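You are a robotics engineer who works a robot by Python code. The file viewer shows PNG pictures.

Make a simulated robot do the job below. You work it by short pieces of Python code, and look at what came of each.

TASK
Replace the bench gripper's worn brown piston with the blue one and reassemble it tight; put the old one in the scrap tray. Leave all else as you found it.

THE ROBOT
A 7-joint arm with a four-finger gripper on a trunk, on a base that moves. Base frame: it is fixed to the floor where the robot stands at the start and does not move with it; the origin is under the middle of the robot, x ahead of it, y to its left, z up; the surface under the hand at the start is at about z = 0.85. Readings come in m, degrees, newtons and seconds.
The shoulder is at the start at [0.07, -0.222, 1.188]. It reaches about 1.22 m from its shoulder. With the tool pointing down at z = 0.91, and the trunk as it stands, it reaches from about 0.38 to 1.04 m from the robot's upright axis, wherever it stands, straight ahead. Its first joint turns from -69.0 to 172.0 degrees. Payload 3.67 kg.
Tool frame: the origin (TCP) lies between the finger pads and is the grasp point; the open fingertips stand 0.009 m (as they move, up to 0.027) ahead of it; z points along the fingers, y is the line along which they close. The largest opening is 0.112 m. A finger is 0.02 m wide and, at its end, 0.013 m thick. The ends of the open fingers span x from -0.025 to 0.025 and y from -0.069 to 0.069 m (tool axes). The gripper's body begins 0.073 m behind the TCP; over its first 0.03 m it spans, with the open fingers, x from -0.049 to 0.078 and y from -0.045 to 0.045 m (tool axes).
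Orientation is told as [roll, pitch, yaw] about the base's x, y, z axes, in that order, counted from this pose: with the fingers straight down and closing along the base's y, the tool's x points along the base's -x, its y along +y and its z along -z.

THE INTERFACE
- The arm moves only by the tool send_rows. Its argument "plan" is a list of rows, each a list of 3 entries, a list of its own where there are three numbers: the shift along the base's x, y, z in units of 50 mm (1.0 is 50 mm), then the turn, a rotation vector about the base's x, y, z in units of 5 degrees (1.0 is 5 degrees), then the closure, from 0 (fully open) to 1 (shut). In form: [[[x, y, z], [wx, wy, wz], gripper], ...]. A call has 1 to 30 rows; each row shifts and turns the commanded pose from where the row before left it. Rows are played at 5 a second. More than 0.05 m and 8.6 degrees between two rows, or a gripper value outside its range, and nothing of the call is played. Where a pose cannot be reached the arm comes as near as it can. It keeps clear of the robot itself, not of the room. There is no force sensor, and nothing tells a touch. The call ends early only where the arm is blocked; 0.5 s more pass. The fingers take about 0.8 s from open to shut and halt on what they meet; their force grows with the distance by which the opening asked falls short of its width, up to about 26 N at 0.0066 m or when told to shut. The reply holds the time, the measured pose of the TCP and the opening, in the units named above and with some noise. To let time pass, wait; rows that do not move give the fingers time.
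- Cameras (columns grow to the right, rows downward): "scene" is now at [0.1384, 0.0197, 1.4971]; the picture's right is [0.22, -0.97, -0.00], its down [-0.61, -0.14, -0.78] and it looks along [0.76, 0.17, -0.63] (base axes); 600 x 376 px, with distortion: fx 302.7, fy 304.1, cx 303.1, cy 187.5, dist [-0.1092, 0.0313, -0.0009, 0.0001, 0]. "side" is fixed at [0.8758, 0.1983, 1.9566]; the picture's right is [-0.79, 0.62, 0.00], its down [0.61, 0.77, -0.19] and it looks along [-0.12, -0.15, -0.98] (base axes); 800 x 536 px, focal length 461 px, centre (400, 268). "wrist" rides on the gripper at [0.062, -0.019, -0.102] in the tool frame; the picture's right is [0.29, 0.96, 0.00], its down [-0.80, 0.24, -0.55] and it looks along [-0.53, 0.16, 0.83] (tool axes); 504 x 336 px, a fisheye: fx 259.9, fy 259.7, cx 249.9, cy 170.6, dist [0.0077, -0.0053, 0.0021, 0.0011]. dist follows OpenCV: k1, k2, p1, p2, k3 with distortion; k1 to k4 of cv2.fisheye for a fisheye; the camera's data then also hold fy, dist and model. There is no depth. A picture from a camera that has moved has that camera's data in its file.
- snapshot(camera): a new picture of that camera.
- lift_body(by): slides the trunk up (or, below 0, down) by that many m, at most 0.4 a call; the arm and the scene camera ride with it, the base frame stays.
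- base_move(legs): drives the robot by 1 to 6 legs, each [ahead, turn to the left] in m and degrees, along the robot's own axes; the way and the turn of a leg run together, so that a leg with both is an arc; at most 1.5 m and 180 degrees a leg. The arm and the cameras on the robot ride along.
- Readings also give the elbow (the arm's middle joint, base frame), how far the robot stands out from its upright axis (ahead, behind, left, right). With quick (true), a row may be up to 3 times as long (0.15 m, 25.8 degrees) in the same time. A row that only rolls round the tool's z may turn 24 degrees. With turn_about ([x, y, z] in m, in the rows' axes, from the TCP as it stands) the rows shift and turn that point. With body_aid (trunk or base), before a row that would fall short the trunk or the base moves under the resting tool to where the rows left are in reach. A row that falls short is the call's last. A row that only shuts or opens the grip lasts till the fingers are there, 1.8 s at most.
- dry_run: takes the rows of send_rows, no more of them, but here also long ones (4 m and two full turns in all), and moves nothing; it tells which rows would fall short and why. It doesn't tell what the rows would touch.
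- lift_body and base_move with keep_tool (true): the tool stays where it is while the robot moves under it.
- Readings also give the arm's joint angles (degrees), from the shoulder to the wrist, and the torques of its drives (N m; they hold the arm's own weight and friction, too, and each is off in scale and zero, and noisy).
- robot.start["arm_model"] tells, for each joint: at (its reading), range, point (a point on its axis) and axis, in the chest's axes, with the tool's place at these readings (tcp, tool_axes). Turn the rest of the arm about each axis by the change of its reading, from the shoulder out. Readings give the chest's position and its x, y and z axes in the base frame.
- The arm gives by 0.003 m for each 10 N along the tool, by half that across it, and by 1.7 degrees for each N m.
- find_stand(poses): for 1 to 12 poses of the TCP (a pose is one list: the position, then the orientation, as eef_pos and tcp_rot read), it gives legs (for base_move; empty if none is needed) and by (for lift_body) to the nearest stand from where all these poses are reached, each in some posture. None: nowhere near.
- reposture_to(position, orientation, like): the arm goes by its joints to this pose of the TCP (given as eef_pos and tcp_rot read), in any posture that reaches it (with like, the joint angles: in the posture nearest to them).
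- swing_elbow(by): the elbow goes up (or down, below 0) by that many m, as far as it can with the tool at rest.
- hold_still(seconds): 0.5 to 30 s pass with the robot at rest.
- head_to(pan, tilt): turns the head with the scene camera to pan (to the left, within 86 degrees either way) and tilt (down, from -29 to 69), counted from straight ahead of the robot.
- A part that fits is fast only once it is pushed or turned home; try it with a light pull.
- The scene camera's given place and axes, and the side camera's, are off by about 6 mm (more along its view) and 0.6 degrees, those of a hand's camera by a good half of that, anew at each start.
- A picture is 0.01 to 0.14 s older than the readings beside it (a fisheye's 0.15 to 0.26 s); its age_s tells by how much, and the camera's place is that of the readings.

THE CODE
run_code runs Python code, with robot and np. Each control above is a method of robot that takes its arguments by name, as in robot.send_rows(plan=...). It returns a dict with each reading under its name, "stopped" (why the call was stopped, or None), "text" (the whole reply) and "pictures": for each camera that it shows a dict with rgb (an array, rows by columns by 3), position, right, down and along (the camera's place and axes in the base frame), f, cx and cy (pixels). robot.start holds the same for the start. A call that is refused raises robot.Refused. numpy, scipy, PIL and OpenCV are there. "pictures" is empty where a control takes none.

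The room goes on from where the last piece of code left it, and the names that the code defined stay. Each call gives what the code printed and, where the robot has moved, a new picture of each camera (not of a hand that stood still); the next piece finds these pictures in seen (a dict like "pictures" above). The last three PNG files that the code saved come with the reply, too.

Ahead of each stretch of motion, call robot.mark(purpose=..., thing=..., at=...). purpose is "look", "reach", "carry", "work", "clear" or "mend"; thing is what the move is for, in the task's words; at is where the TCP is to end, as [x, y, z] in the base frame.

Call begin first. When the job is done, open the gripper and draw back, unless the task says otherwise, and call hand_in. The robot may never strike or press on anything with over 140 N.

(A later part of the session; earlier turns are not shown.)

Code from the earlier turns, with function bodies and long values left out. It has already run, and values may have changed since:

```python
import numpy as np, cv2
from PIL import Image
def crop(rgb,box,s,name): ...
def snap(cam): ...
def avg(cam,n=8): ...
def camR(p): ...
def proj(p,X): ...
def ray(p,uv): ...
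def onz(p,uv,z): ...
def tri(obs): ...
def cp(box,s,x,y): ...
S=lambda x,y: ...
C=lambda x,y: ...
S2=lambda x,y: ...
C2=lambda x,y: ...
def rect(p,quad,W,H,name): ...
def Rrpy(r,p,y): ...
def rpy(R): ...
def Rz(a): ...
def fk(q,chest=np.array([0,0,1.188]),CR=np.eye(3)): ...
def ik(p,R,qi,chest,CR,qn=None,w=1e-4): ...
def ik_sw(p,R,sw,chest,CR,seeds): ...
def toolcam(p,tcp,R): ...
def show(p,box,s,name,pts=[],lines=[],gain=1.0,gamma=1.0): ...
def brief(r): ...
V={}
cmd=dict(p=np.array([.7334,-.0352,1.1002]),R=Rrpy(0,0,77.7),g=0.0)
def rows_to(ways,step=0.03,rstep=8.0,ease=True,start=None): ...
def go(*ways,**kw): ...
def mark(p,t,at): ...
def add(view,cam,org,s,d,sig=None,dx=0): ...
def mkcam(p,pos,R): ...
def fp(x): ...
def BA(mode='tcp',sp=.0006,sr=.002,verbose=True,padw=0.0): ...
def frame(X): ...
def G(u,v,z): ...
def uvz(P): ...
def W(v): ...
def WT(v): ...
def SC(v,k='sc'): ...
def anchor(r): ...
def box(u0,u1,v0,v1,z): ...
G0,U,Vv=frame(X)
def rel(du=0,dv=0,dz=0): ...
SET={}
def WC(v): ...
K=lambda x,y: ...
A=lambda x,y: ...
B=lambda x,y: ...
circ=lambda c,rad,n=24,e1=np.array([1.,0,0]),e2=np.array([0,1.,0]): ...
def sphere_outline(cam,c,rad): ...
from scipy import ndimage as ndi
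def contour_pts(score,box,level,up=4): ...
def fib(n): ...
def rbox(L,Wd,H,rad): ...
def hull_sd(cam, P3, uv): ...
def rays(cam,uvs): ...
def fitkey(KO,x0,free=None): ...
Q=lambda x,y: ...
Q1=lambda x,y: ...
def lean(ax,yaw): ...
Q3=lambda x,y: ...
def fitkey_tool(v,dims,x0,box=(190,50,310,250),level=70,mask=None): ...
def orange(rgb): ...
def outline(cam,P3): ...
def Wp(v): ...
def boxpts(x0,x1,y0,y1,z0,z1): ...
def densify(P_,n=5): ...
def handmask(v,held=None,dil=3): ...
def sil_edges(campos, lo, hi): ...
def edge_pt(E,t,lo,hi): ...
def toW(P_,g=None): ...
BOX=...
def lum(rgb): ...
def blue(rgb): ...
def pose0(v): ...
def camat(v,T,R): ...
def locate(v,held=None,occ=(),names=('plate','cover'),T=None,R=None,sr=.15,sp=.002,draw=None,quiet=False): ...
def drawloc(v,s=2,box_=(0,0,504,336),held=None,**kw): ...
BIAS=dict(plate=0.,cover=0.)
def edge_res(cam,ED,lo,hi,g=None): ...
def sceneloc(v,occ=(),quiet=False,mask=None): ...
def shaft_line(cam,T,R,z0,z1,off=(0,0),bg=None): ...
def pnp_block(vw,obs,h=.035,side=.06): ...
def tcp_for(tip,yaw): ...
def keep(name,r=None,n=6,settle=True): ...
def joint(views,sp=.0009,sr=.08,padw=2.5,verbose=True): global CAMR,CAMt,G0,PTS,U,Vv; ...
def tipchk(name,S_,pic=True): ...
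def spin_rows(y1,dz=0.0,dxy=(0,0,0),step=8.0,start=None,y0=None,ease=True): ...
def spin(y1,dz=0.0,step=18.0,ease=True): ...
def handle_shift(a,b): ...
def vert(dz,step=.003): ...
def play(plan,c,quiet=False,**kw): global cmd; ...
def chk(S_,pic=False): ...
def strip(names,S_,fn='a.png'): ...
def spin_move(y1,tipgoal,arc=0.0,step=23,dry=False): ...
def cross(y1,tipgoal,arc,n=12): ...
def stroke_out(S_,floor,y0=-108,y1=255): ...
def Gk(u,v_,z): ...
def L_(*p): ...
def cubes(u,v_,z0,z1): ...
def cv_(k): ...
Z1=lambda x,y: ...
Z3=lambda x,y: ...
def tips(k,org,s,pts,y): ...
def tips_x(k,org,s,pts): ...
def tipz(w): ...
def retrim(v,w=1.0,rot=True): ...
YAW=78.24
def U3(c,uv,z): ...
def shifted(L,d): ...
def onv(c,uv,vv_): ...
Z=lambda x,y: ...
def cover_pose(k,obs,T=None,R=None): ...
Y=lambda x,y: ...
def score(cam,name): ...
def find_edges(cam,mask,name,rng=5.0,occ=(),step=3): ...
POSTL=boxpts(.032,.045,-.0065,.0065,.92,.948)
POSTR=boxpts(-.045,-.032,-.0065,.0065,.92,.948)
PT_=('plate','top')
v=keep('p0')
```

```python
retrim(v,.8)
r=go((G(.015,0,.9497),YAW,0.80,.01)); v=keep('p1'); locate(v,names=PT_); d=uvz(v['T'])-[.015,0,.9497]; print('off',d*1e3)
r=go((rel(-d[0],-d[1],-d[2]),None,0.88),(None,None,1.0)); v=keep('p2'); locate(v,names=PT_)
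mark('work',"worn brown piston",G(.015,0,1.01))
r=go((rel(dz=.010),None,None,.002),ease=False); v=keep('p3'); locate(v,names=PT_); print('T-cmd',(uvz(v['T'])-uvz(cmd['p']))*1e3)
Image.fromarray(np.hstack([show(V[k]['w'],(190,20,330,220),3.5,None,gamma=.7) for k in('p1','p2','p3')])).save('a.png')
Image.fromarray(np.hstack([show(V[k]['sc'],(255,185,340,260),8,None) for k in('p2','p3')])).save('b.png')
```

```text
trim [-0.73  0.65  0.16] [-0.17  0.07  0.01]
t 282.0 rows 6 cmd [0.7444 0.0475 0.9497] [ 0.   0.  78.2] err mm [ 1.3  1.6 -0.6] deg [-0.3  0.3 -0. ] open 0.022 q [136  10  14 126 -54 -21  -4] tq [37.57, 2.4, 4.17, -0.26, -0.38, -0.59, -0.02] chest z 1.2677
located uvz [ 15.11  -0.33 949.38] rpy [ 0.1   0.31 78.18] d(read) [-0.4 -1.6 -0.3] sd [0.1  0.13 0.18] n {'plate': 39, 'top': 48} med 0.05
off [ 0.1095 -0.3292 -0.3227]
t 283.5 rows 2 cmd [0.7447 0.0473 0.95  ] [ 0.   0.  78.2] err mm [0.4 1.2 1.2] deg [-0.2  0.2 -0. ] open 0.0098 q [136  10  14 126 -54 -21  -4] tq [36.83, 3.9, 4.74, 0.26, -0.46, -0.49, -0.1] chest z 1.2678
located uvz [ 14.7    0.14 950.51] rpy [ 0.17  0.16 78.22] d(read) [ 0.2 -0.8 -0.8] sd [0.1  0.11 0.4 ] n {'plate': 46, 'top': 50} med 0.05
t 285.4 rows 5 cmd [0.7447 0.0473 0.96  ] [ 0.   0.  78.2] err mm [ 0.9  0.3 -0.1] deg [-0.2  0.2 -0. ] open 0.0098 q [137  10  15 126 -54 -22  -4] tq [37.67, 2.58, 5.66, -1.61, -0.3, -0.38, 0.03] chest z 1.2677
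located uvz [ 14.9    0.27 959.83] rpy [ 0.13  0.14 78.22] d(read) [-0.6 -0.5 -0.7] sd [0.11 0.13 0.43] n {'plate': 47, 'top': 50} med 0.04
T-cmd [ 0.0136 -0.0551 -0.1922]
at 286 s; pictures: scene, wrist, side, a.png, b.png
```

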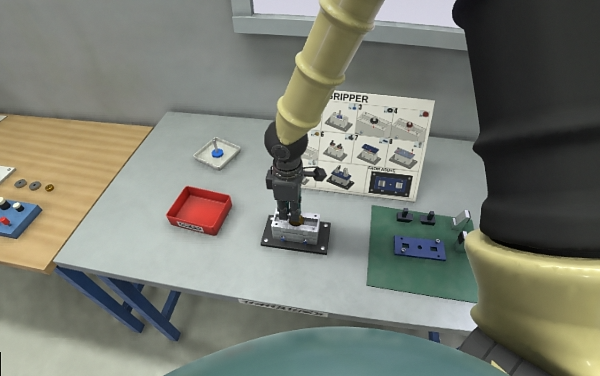

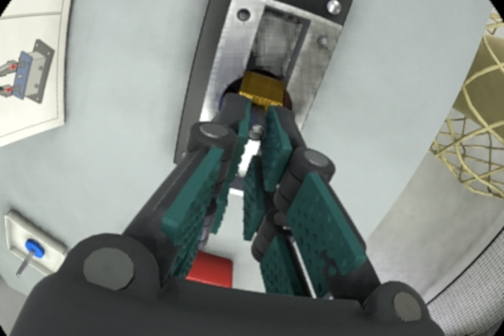

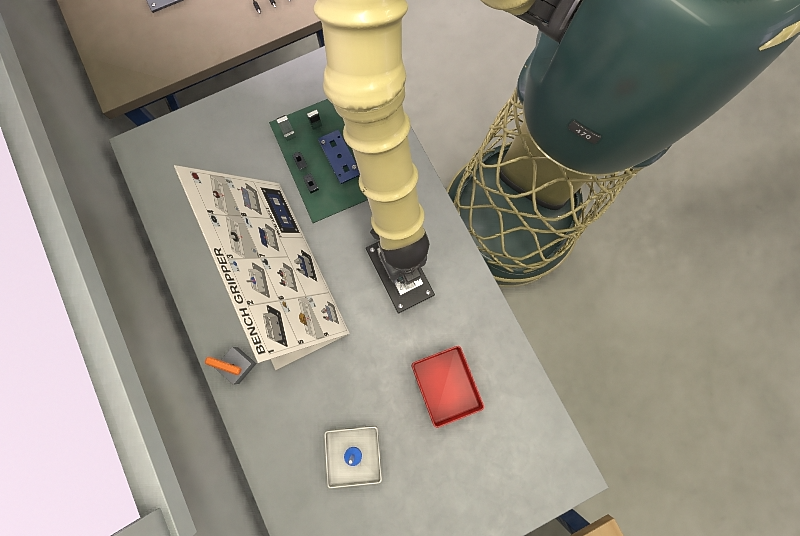

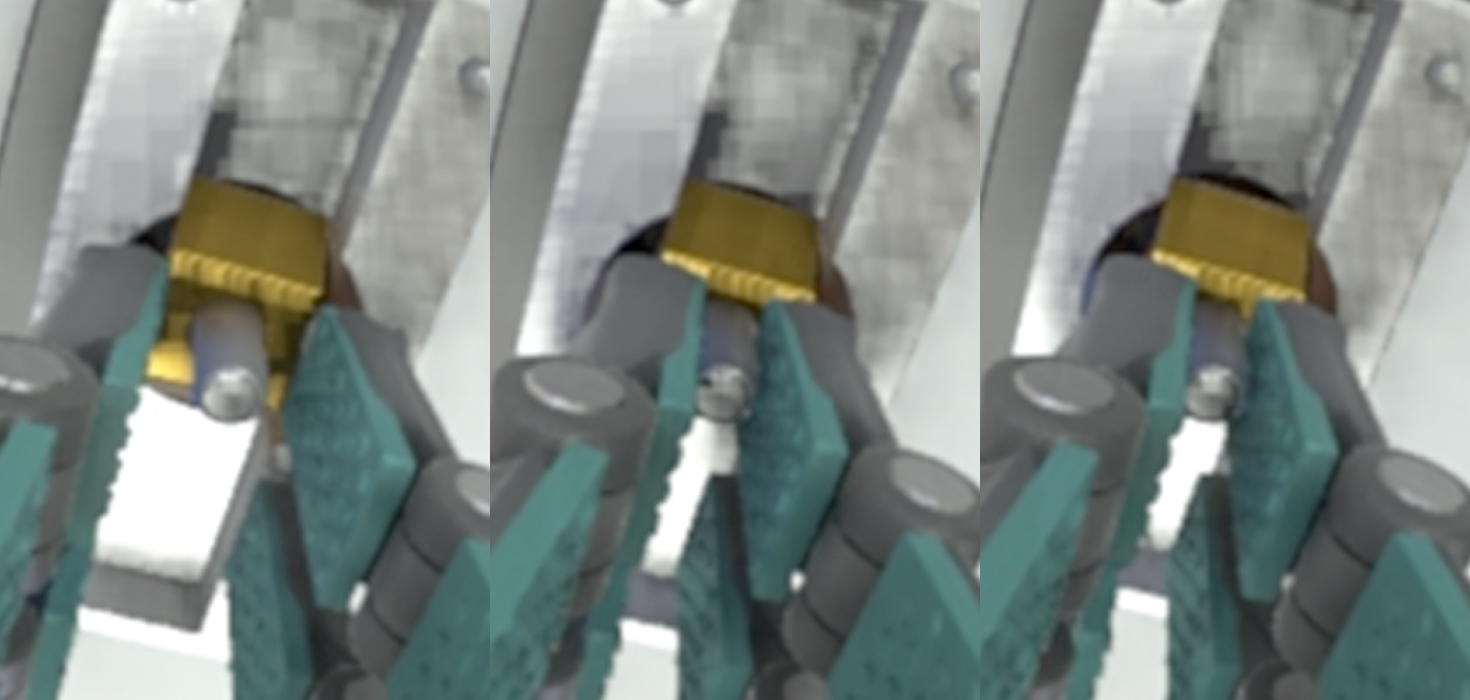

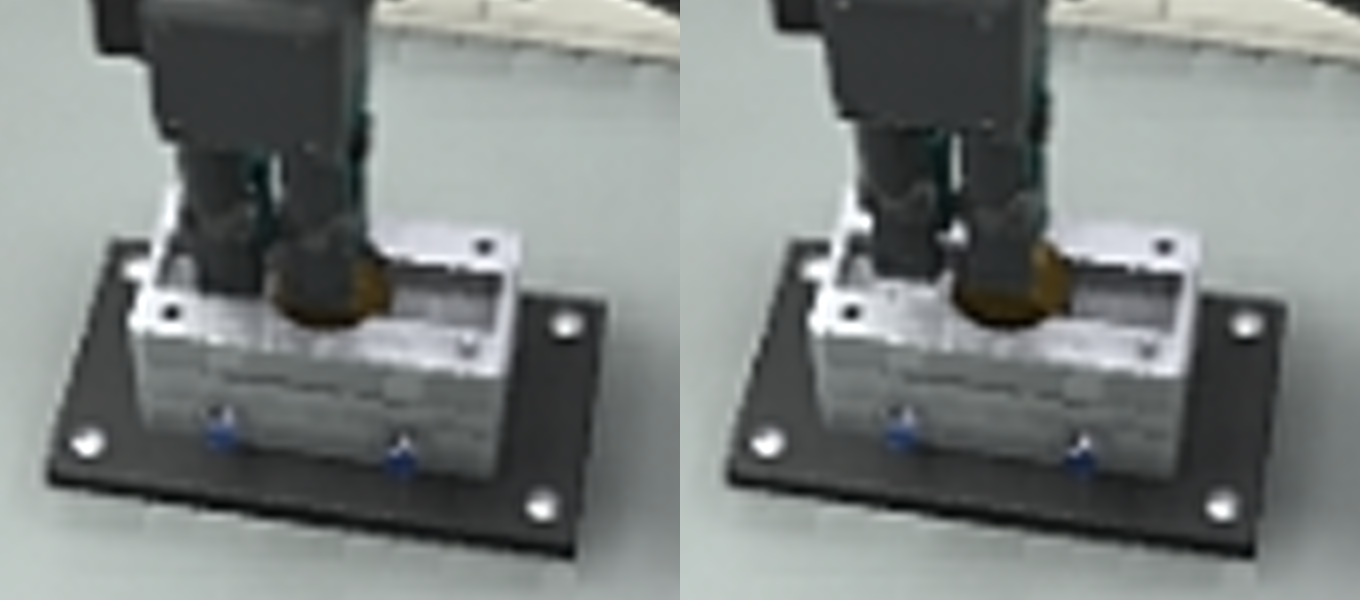

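```python
r=go((rel(dz=.058),None,None,.007)); v=keep('p4'); locate(v,names=PT_)
mark('carry',"worn brown piston",G(-.205,.035,.925))
r=go((G(-.04,.005,1.022),None,None,.02),(G(-.13,.02,1.01),None,None,.025)); v=keep('p5')
Image.fromarray(np.hstack([show(V[k]['w'],(190,20,330,220),4,None,gamma=.7) for k in('p4','p5')])).save('a.png')
c_=SC(v); T,R=pose0(v); p_=T+R@[.015,0,0]; s_=np.round(proj(c_,p_)[0]).astype(int)
show(c_,(s_[0]-25,s_[1]-5,s_[0]+25,s_[1]+40),20,'b.png',pts=[p_-[0,0,z] for z in np.arange(.03,.081,.01)],gamma=.7)
show(SC(v,'sd'),(365,228,435,312),12,'c.png')
```

```text
t 288.5 rows 11 cmd [0.7447 0.0473 1.018 ] [ 0.   0.  78.2] err mm [1.2 2.7 1.8] deg [-0.2  0.2 -0. ] open 0.0098 q [143  15  18 127 -51 -29  -8] tq [36.53, 0.37, 8.25, -0.22, -0.42, -0.65, -0.24] chest z 1.2674
located uvz [  15.07    0.57 1017.55] rpy [ 0.17  0.14 78.27] d(read) [-0.5 -1.9 -2.2] sd [0.16 0.27 0.28] n {'plate': 68, 'top': 78} med 0.13
t 291.3 rows 9 cmd [ 0.7344 -0.0985  1.01  ] [ 0.   0.  78.2] err mm [-0.1  1.8  1.5] deg [-0.2  0.2 -0. ] open 0.0098 q [149  24   3 134 -59 -26 -15] tq [29.48, -9.12, 6.27, -1.28, -0.01, -0.65, -0.24] chest z 1.2673
at 292 s; pictures: scene, wrist, side, a.png, b.png, c.png
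```

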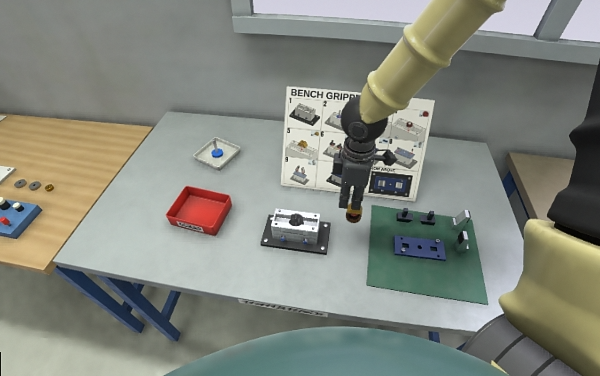

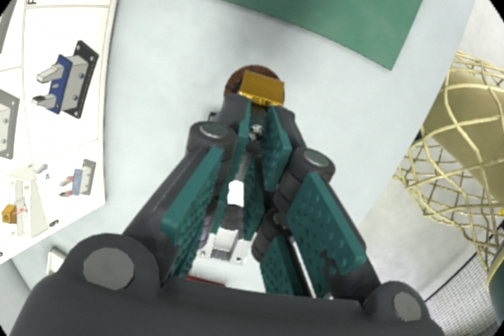

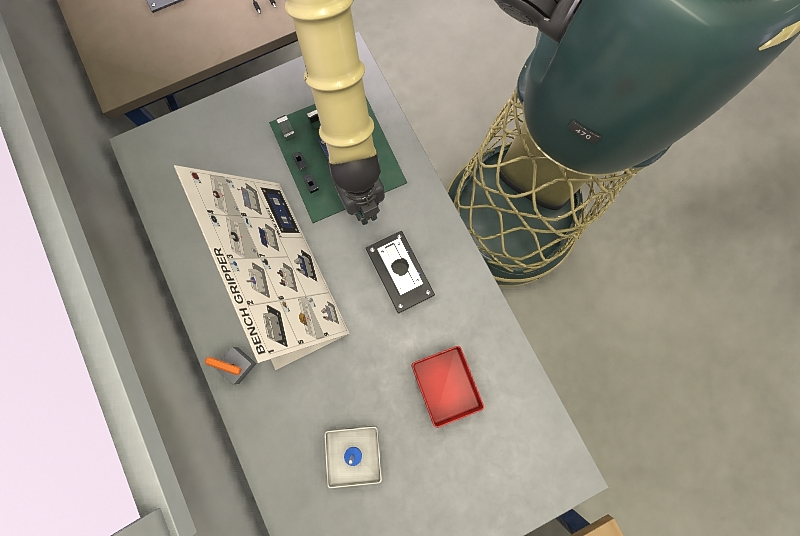

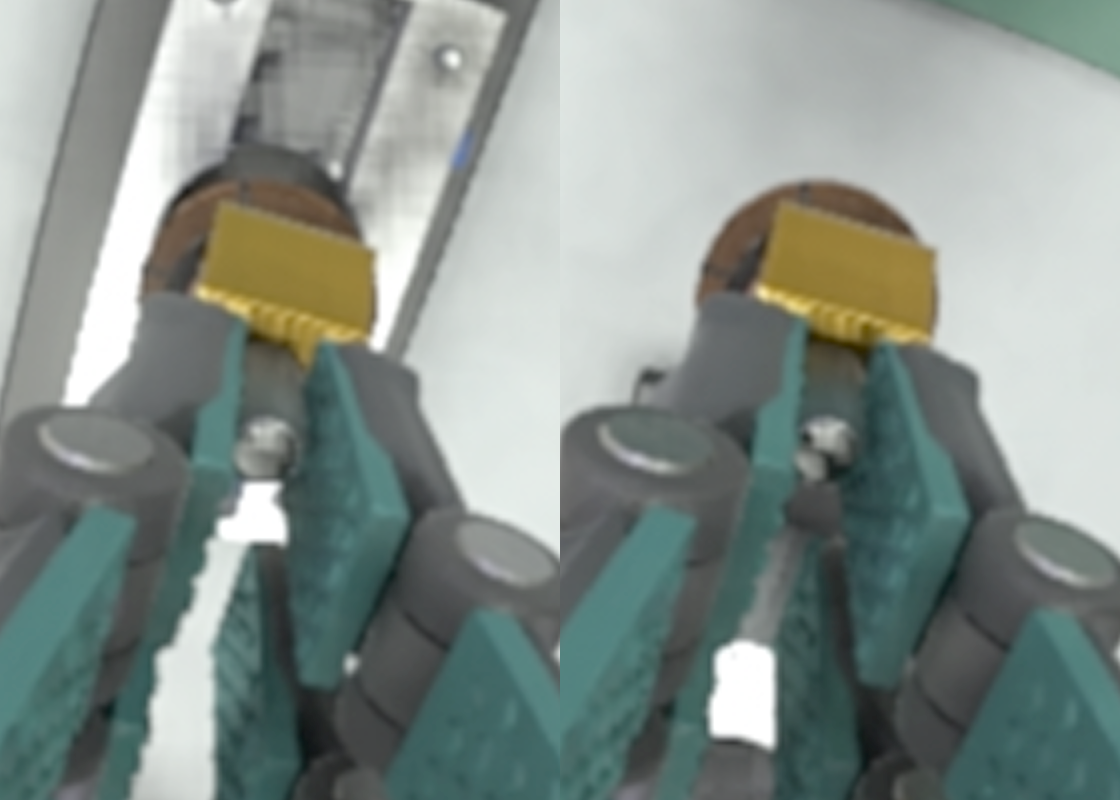

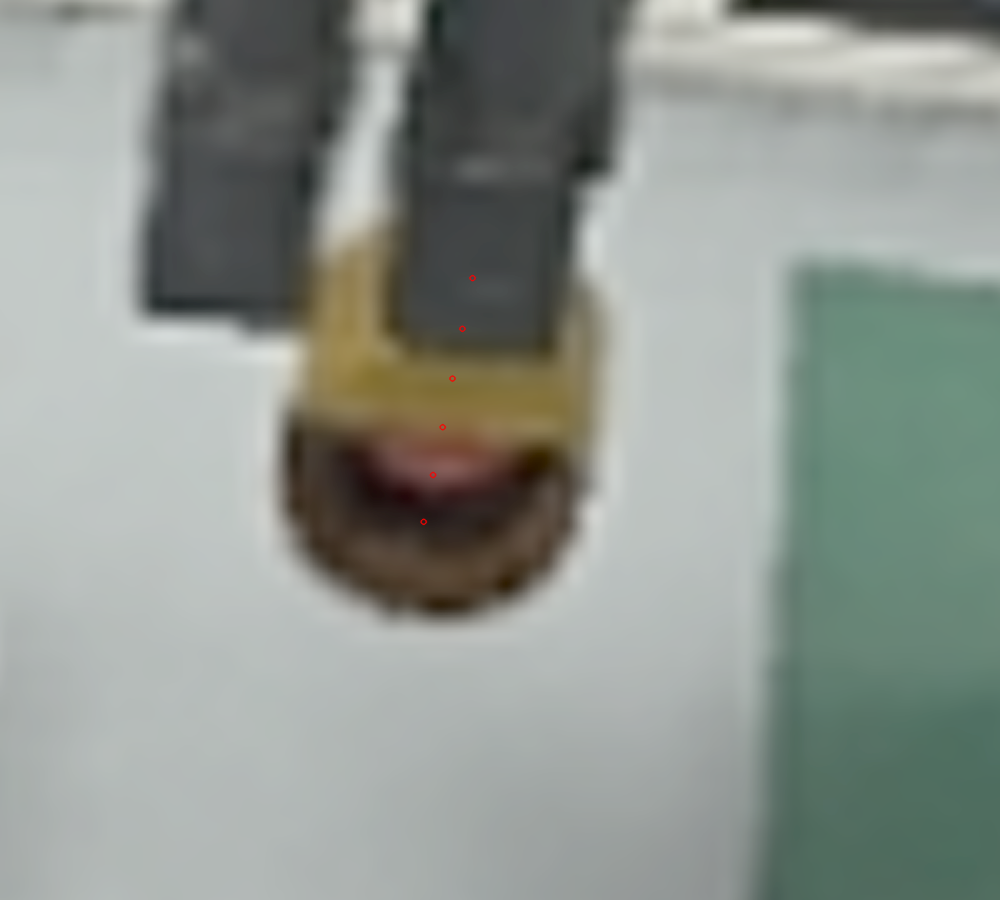

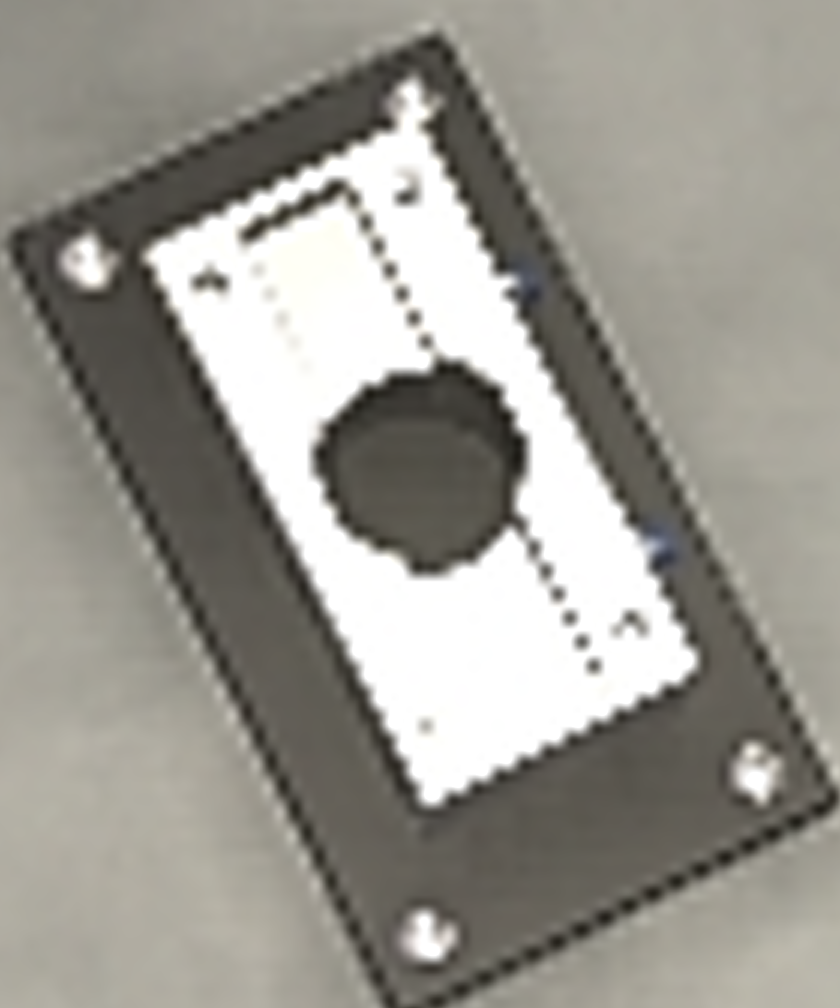

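```python
import inspect
v=V['p5']
sc=SC(v); sd=SC(v,'sd')
print(proj(sc,[cmd['p']]),proj(sd,[cmd['p']]))
show(v['w'],(0,0,504,336),2,'a.png',gamma=.8)
c=proj(sc,[cmd['p']])[0].astype(int)
show(sc,(c[0]-60,c[1]-30,c[0]+120,c[1]+90),6,'b.png',gamma=.8)
c=proj(sd,[G(-.1,.1,.86)])[0].astype(int)
show(sd,(c[0]-260,c[1]-170,c[0]+220,c[1]+150),2.5,'c.png',gamma=.8)
```

```text
[[350.6156 197.0056]] [[364.0855 207.5822]]
at 292 s; pictures: a.png, b.png, c.png
```

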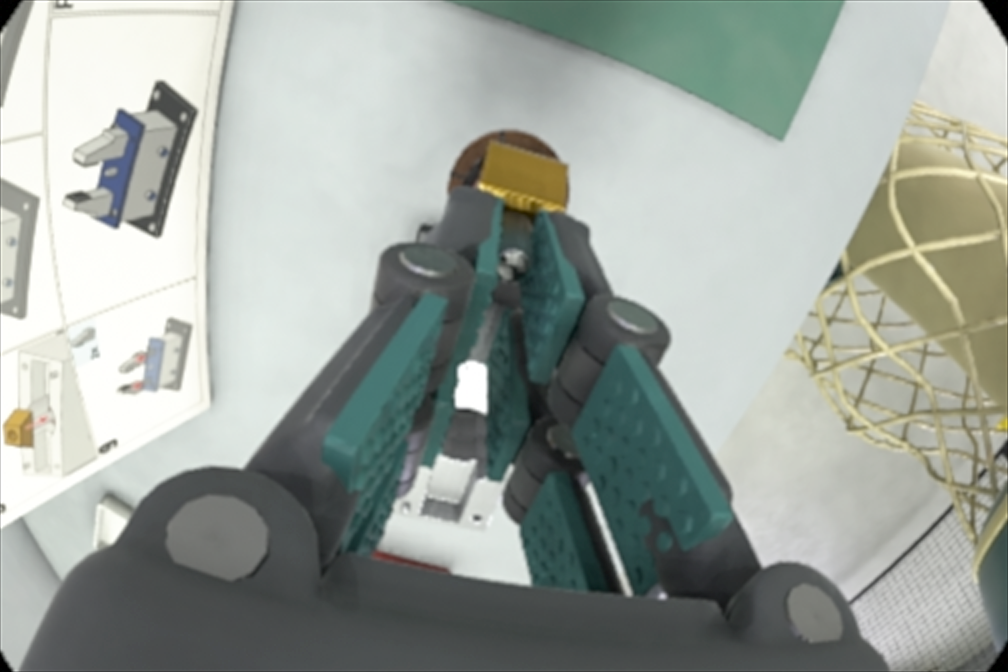

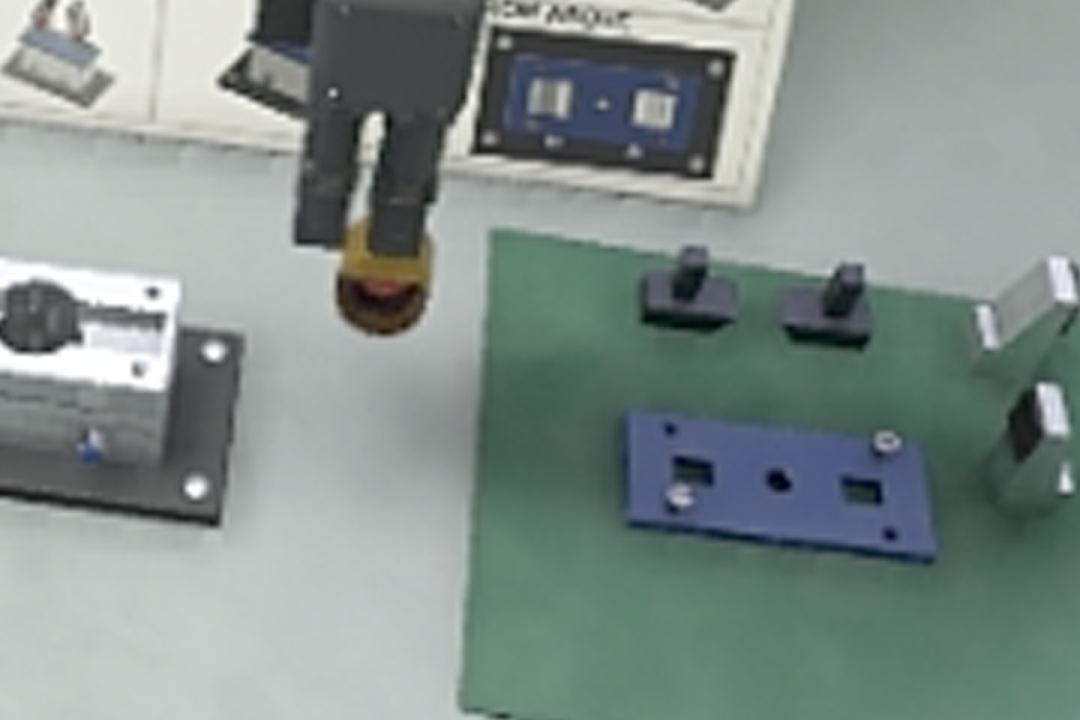

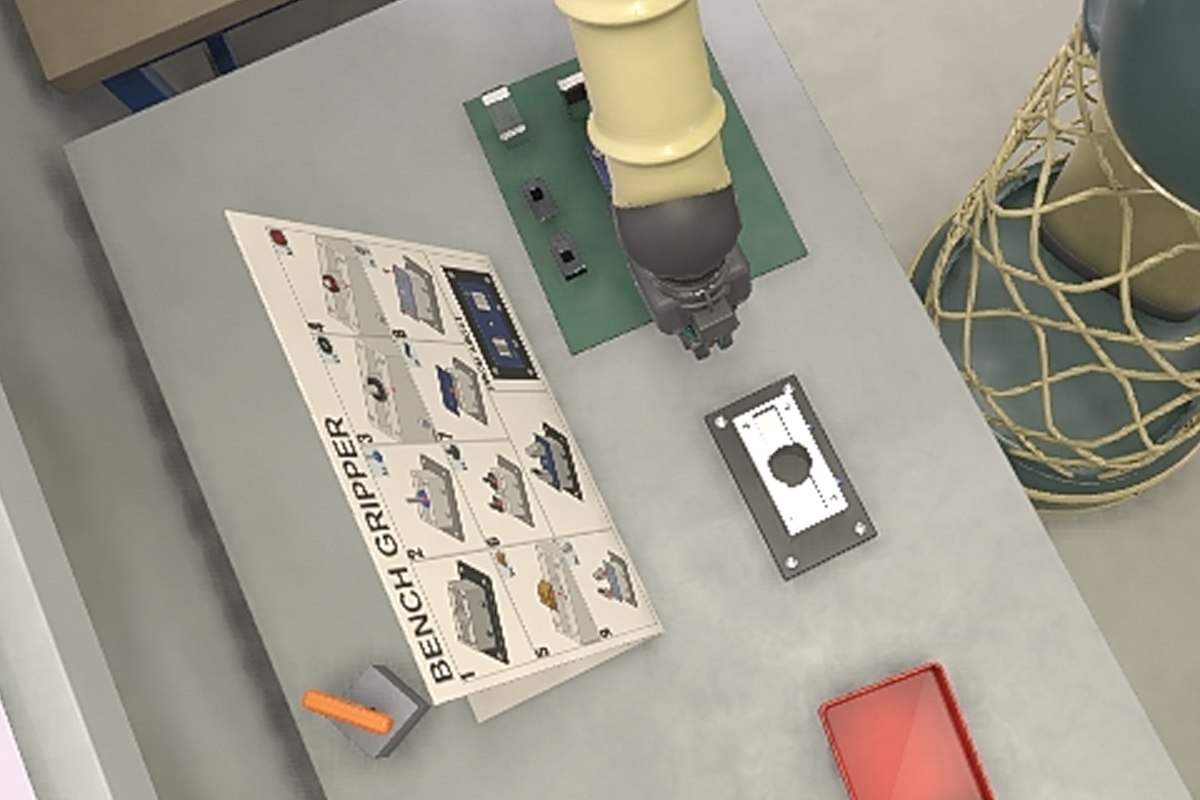

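```python
print(list(V.keys()))
v=V['p5']; sd=SC(v,'sd'); sc=SC(v)
sdd=avg('side',12)
show(sdd,(260,250,480,460),5,'a.png')
scc=avg('scene',12)
show(scc,(0,0,600,376),2,'b.png')
show(sdd,(0,0,800,536),1.5,'c.png')
```

```text
['start', 'rep', 'in1', 'in2', 'fR_pre', 'fR_grip', 'fR_pull', 'fR_up', 'fR_m0', 'fR_m1', 'fR_rel', 'fR_left', 'in3', 'fL_pre', 'fL_grip', 'fL_pull', 'fL_m1', 'fL_rel', 'fL_left', 'k1', 'k2', 'k3', 'k_grip', 'k_up', 'ks0', 'ks1', 'ks1b', 'ks2', 'ks3', 'ks4', 'ks5', 'ks6', 'ks7', 'ks8', 'ks9', 'ks10', 'ks11', 'ks12', 'ks13', 'ks14', 'ks15', 'ks16', 'ks17', 'ks18', 'ks19', 'ks20', 'ks21', 'ks22', 'ks23', 'ks24', 'ks25', 'ks26', 'ks27', 'ks28', 'ks29', 'ks30', 'ks31', 'ks32', 'ks33', 'ks34', 'ks35', 'ks36', 'ks37', 'ks38', 'ks39', 'ks40', 'ks41', 'ks42', 'ks43', 'ks44', 'ks45', 'kr1', 'kr2', 'kr3', 'kr4', 'kr5', 'c0', 'c1', 'c2', 'c3', 'c4', 'c5', 'c6', 'c7', 'c8', 'j0', 'j1', 'j2', 'j3', 'j4', 'j5', 'j6', 'j7', 'j8', 'j9', 'j10', 'j11', 'j12', 'j13', 'j14', 'p0', 'p1', 'p2', 'p3', 'p4', 'p5']
at 292 s; pictures: a.png, b.png, c.png
```

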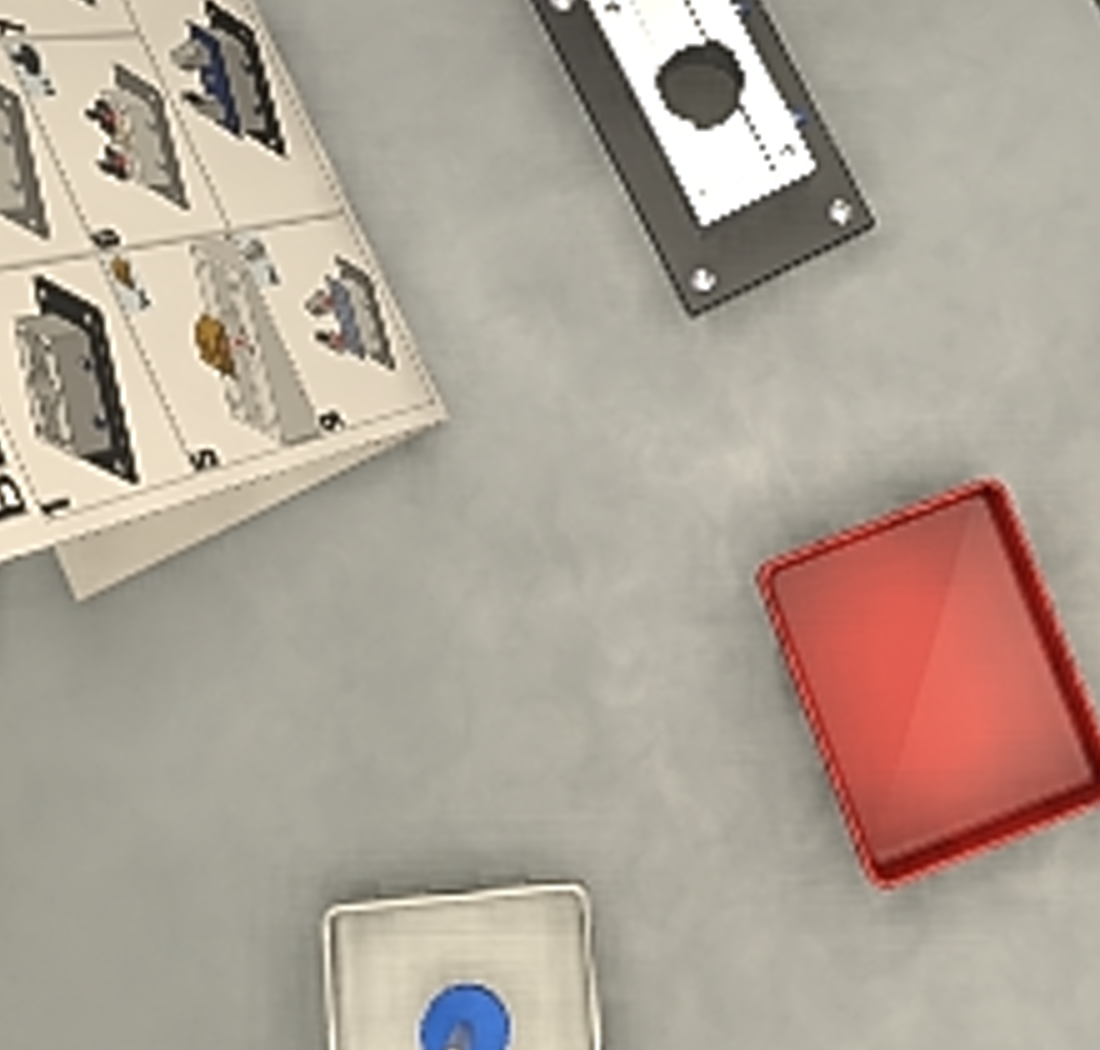

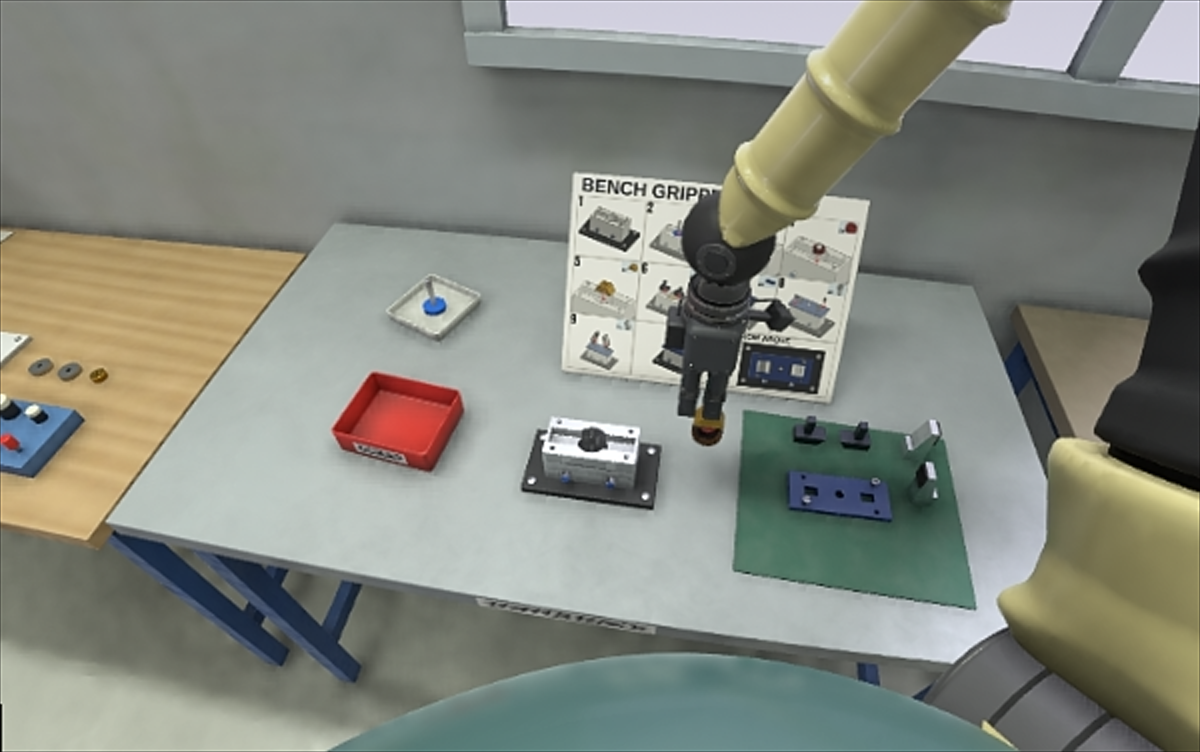

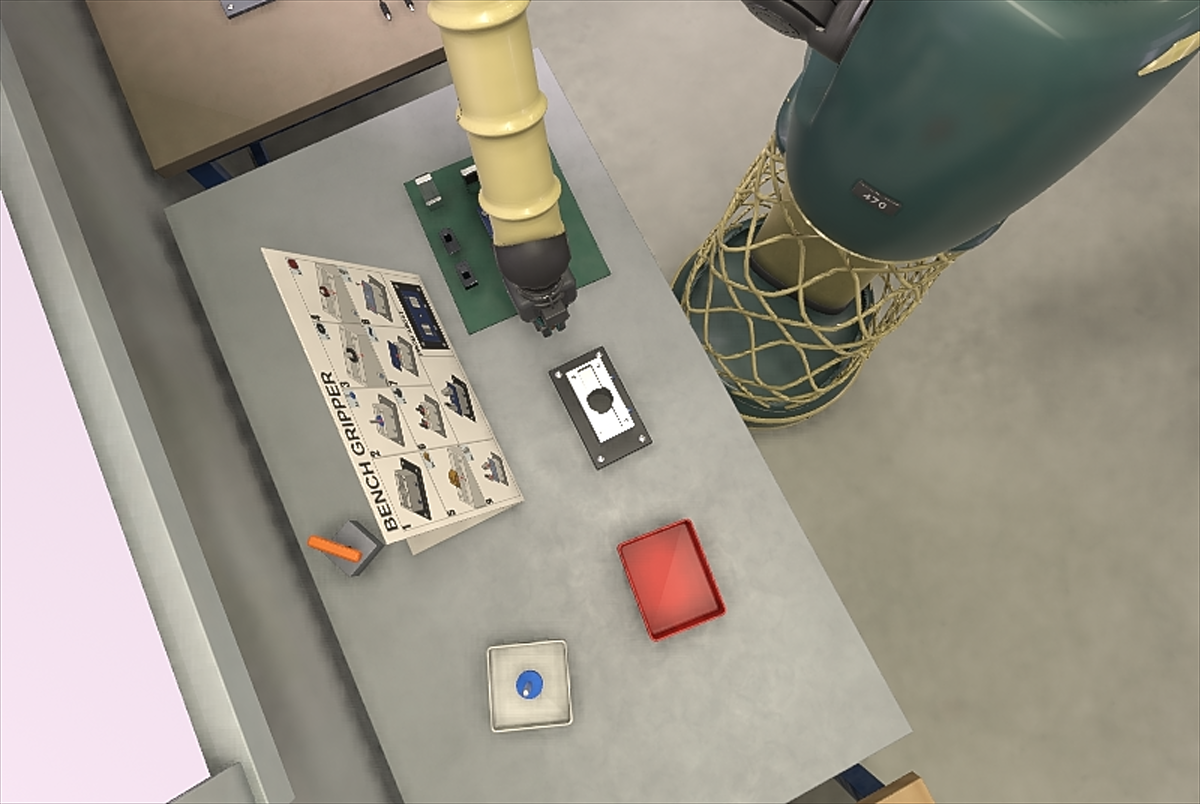

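```python
v=V['p5']; 
v['sc']['rgb']=scc['rgb']
sc=sceneloc(v)
T=cmd['p']; rod=T-U*.015
L=[circ(rod+[0,0,-.072],.019),circ(rod+[0,0,-.064],.019),circ(rod+[0,0,-.061],.0135),circ(rod+[0,0,-.045],.010)]
a=show(sc,(336,200,372,230),20,None,gamma=.6)
b=show(sc,(336,200,372,230),20,None,gamma=.6,lines=L)
Image.fromarray(np.hstack([a,b])).save('a.png')
w=WT(v)
Lt=[circ([.015,0,.072],.019),circ([.015,0,.064],.019),circ([.015,0,.061],.0135)]
a=show(w,(210,50,300,125),8,None,gamma=.6); b=show(w,(210,50,300,125),8,None,gamma=.6,lines=Lt)
Image.fromarray(np.hstack([a,b])).save('b.png')
ims=[show(V[k]['w'],(180,20,330,170),4,None,gamma=.7) for k in ['j14','p0','p1','p2','p3','p4']]
Image.fromarray(np.vstack([np.hstack(ims[:3]),np.hstack(ims[3:])])).save('c.png')
for k in ['p0','p1','p2','p3','p4','p5']: print(k,np.round(uvz(V[k]['cmd']['p'])*1e3,1),V[k]['r']['opening'], np.round(uvz(V[k]['T'])*1e3,1) if 'T' in V[k] else None)
```

```text
scene shift [1.73 0.4  9.54] {'plate': 85}
p0 [ 15.  -0. 980.] 0.0313 [ 15.6  -1.1 980.2]
p1 [ 15.   -0.  949.7] 0.022 [ 15.1  -0.3 949.4]
p2 [ 14.9   0.3 950. ] 0.0098 [ 14.7   0.1 950.5]
p3 [ 14.9   0.3 960. ] 0.0098 [ 14.9   0.3 959.8]
p4 [  14.9    0.3 1018. ] 0.0098 [  15.1    0.6 1017.6]
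p5 [-130.   20. 1010.] 0.0098 None
at 292 s; pictures: a.png, b.png, c.png
```

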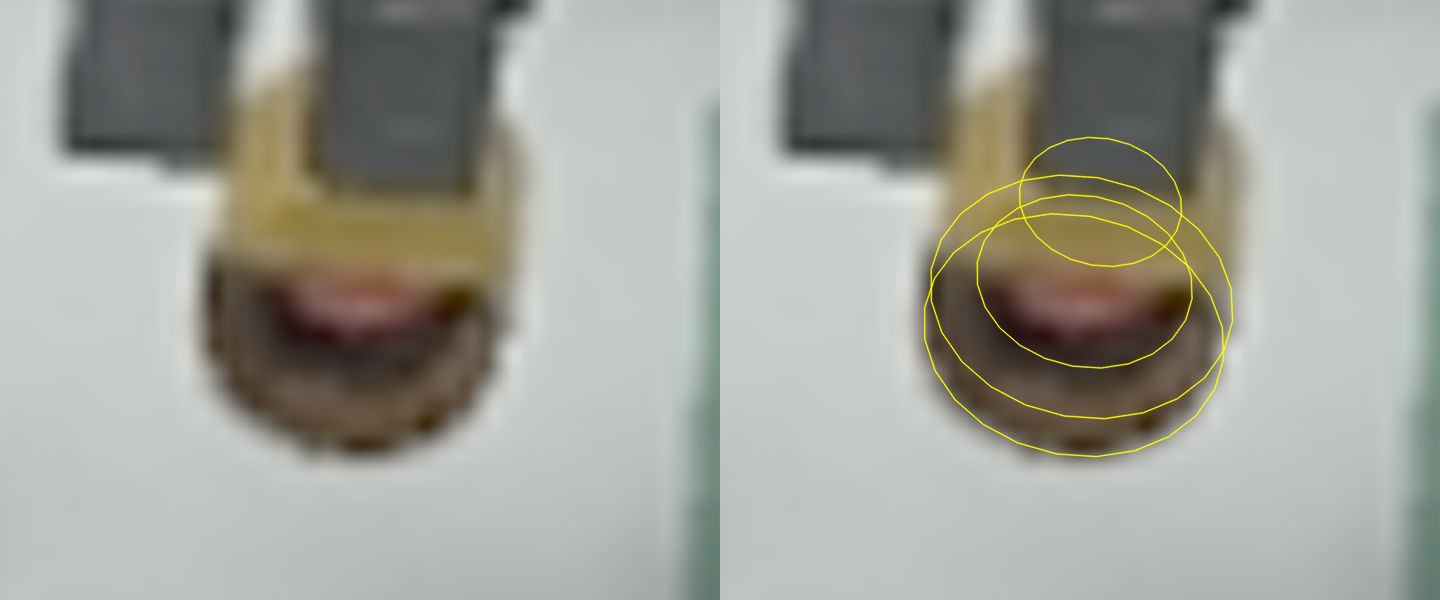

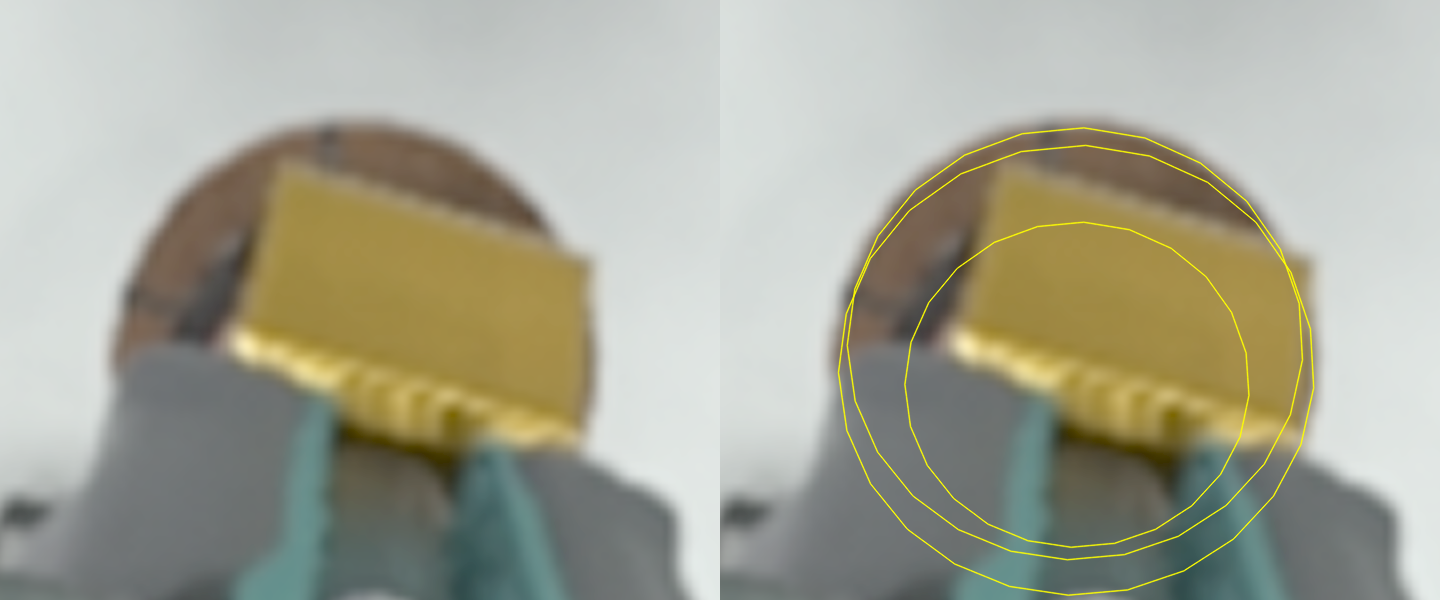

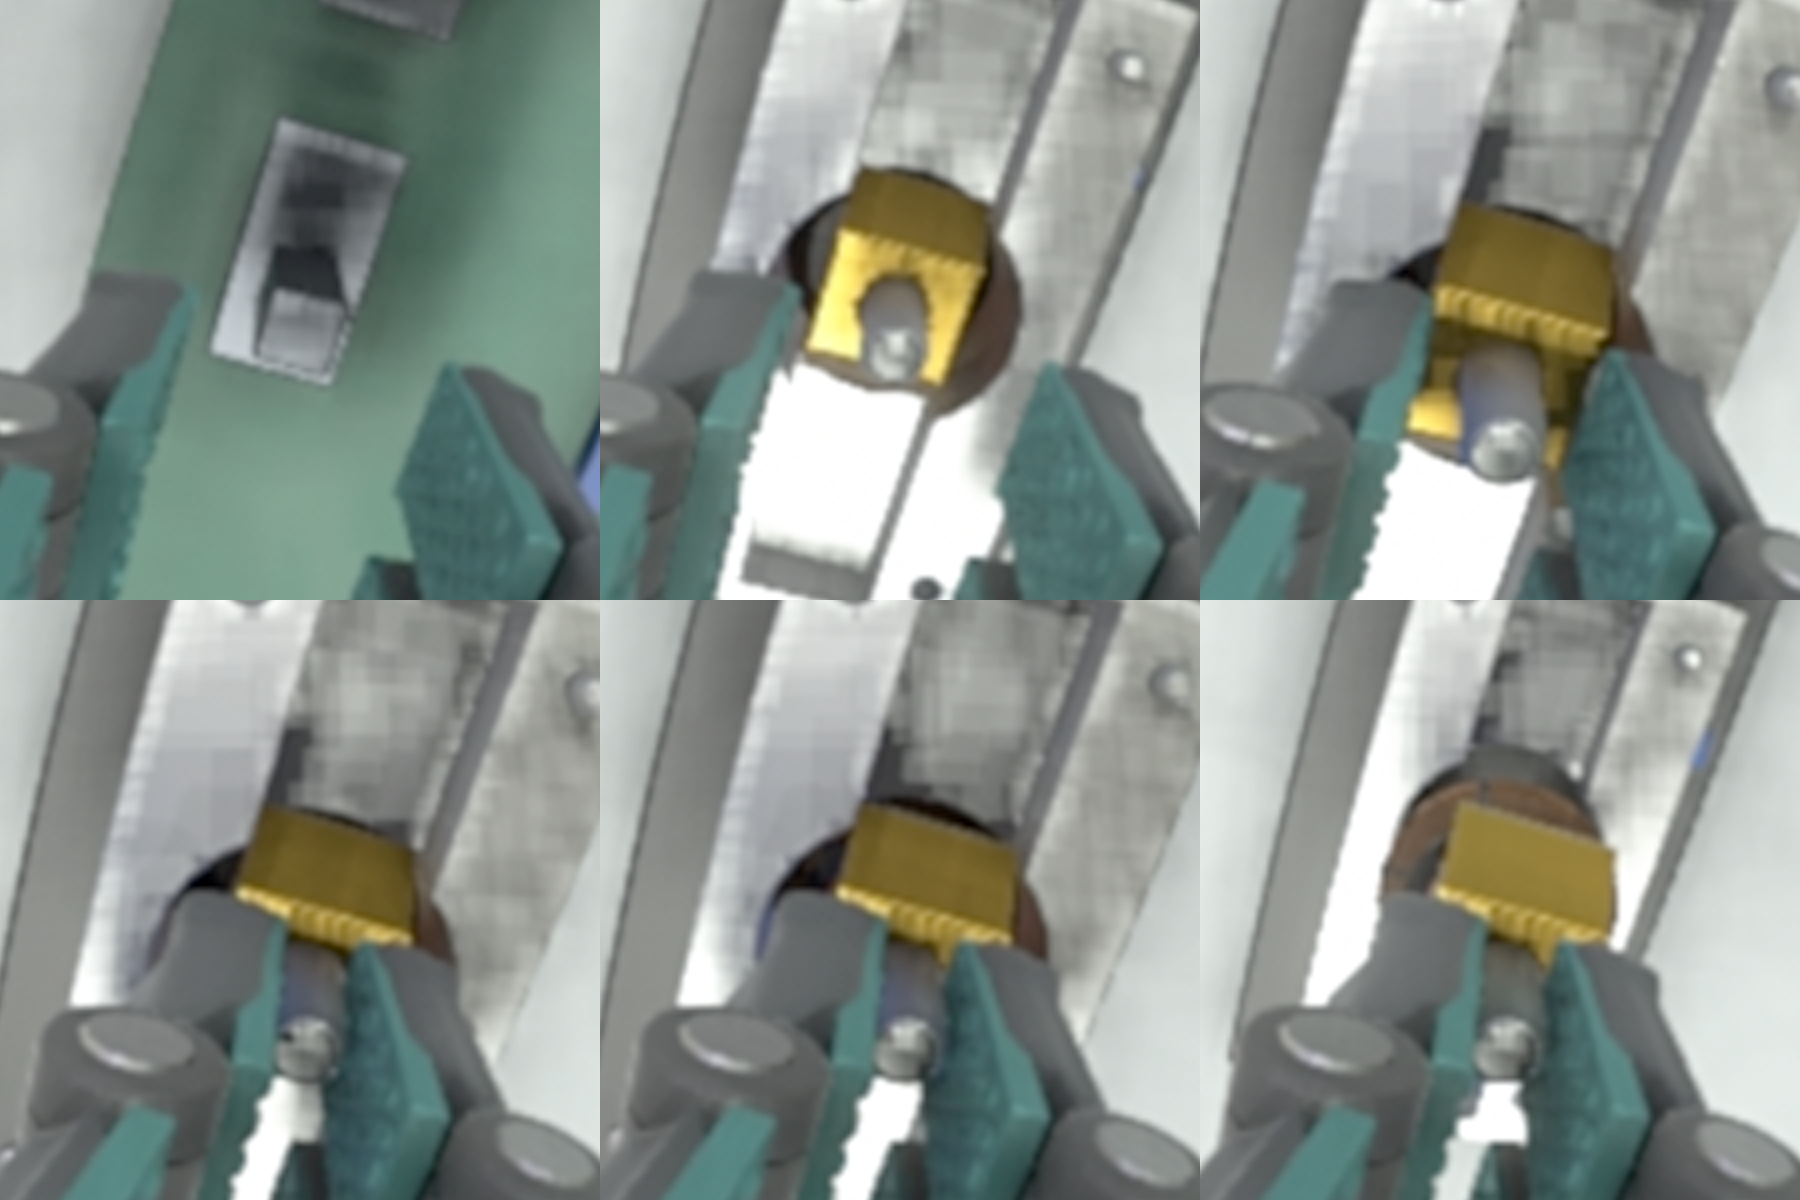

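```python
mark('carry','old brown piston',G(-.213,.0,.925))
r=go((G(-.20,.004,.965),YAW,None,.025),(G(-.213,.0,.94),None,None,.015),(G(-.213,.0,.928),None,None,.006))
v=keep('p6')
print(v['r']['joint torques'],np.round(uvz(pose0(v)[0])*1e3,1))
sc=SC(v); c=proj(sc,[cmd['p']])[0].astype(int)
show(v['w'],(120,0,400,180),4,'a.png',gamma=.8)
show(sc,(c[0]-30,c[1]-10,c[0]+50,c[1]+50),12,'b.png',gamma=.7)
```

```text
t 294.5 rows 9 cmd [ 0.6979 -0.1757  0.928 ] [ 0.   0.  78.2] err mm [1.  1.6 0.6] deg [-0.2  0.2 -0. ] open 0.0098 q [140  15 -13 137 -70  -3 -10] tq [32.35, -5.32, 1.45, 2.36, -0.25, -0.61, 0.05] chest z 1.2666
[32.68, -3.85, 0.53, 2.79, -0.34, -0.69, -0.06] [-211.6    0.1  928.8]
at 295 s; pictures: scene, wrist, side, a.png, b.png
```

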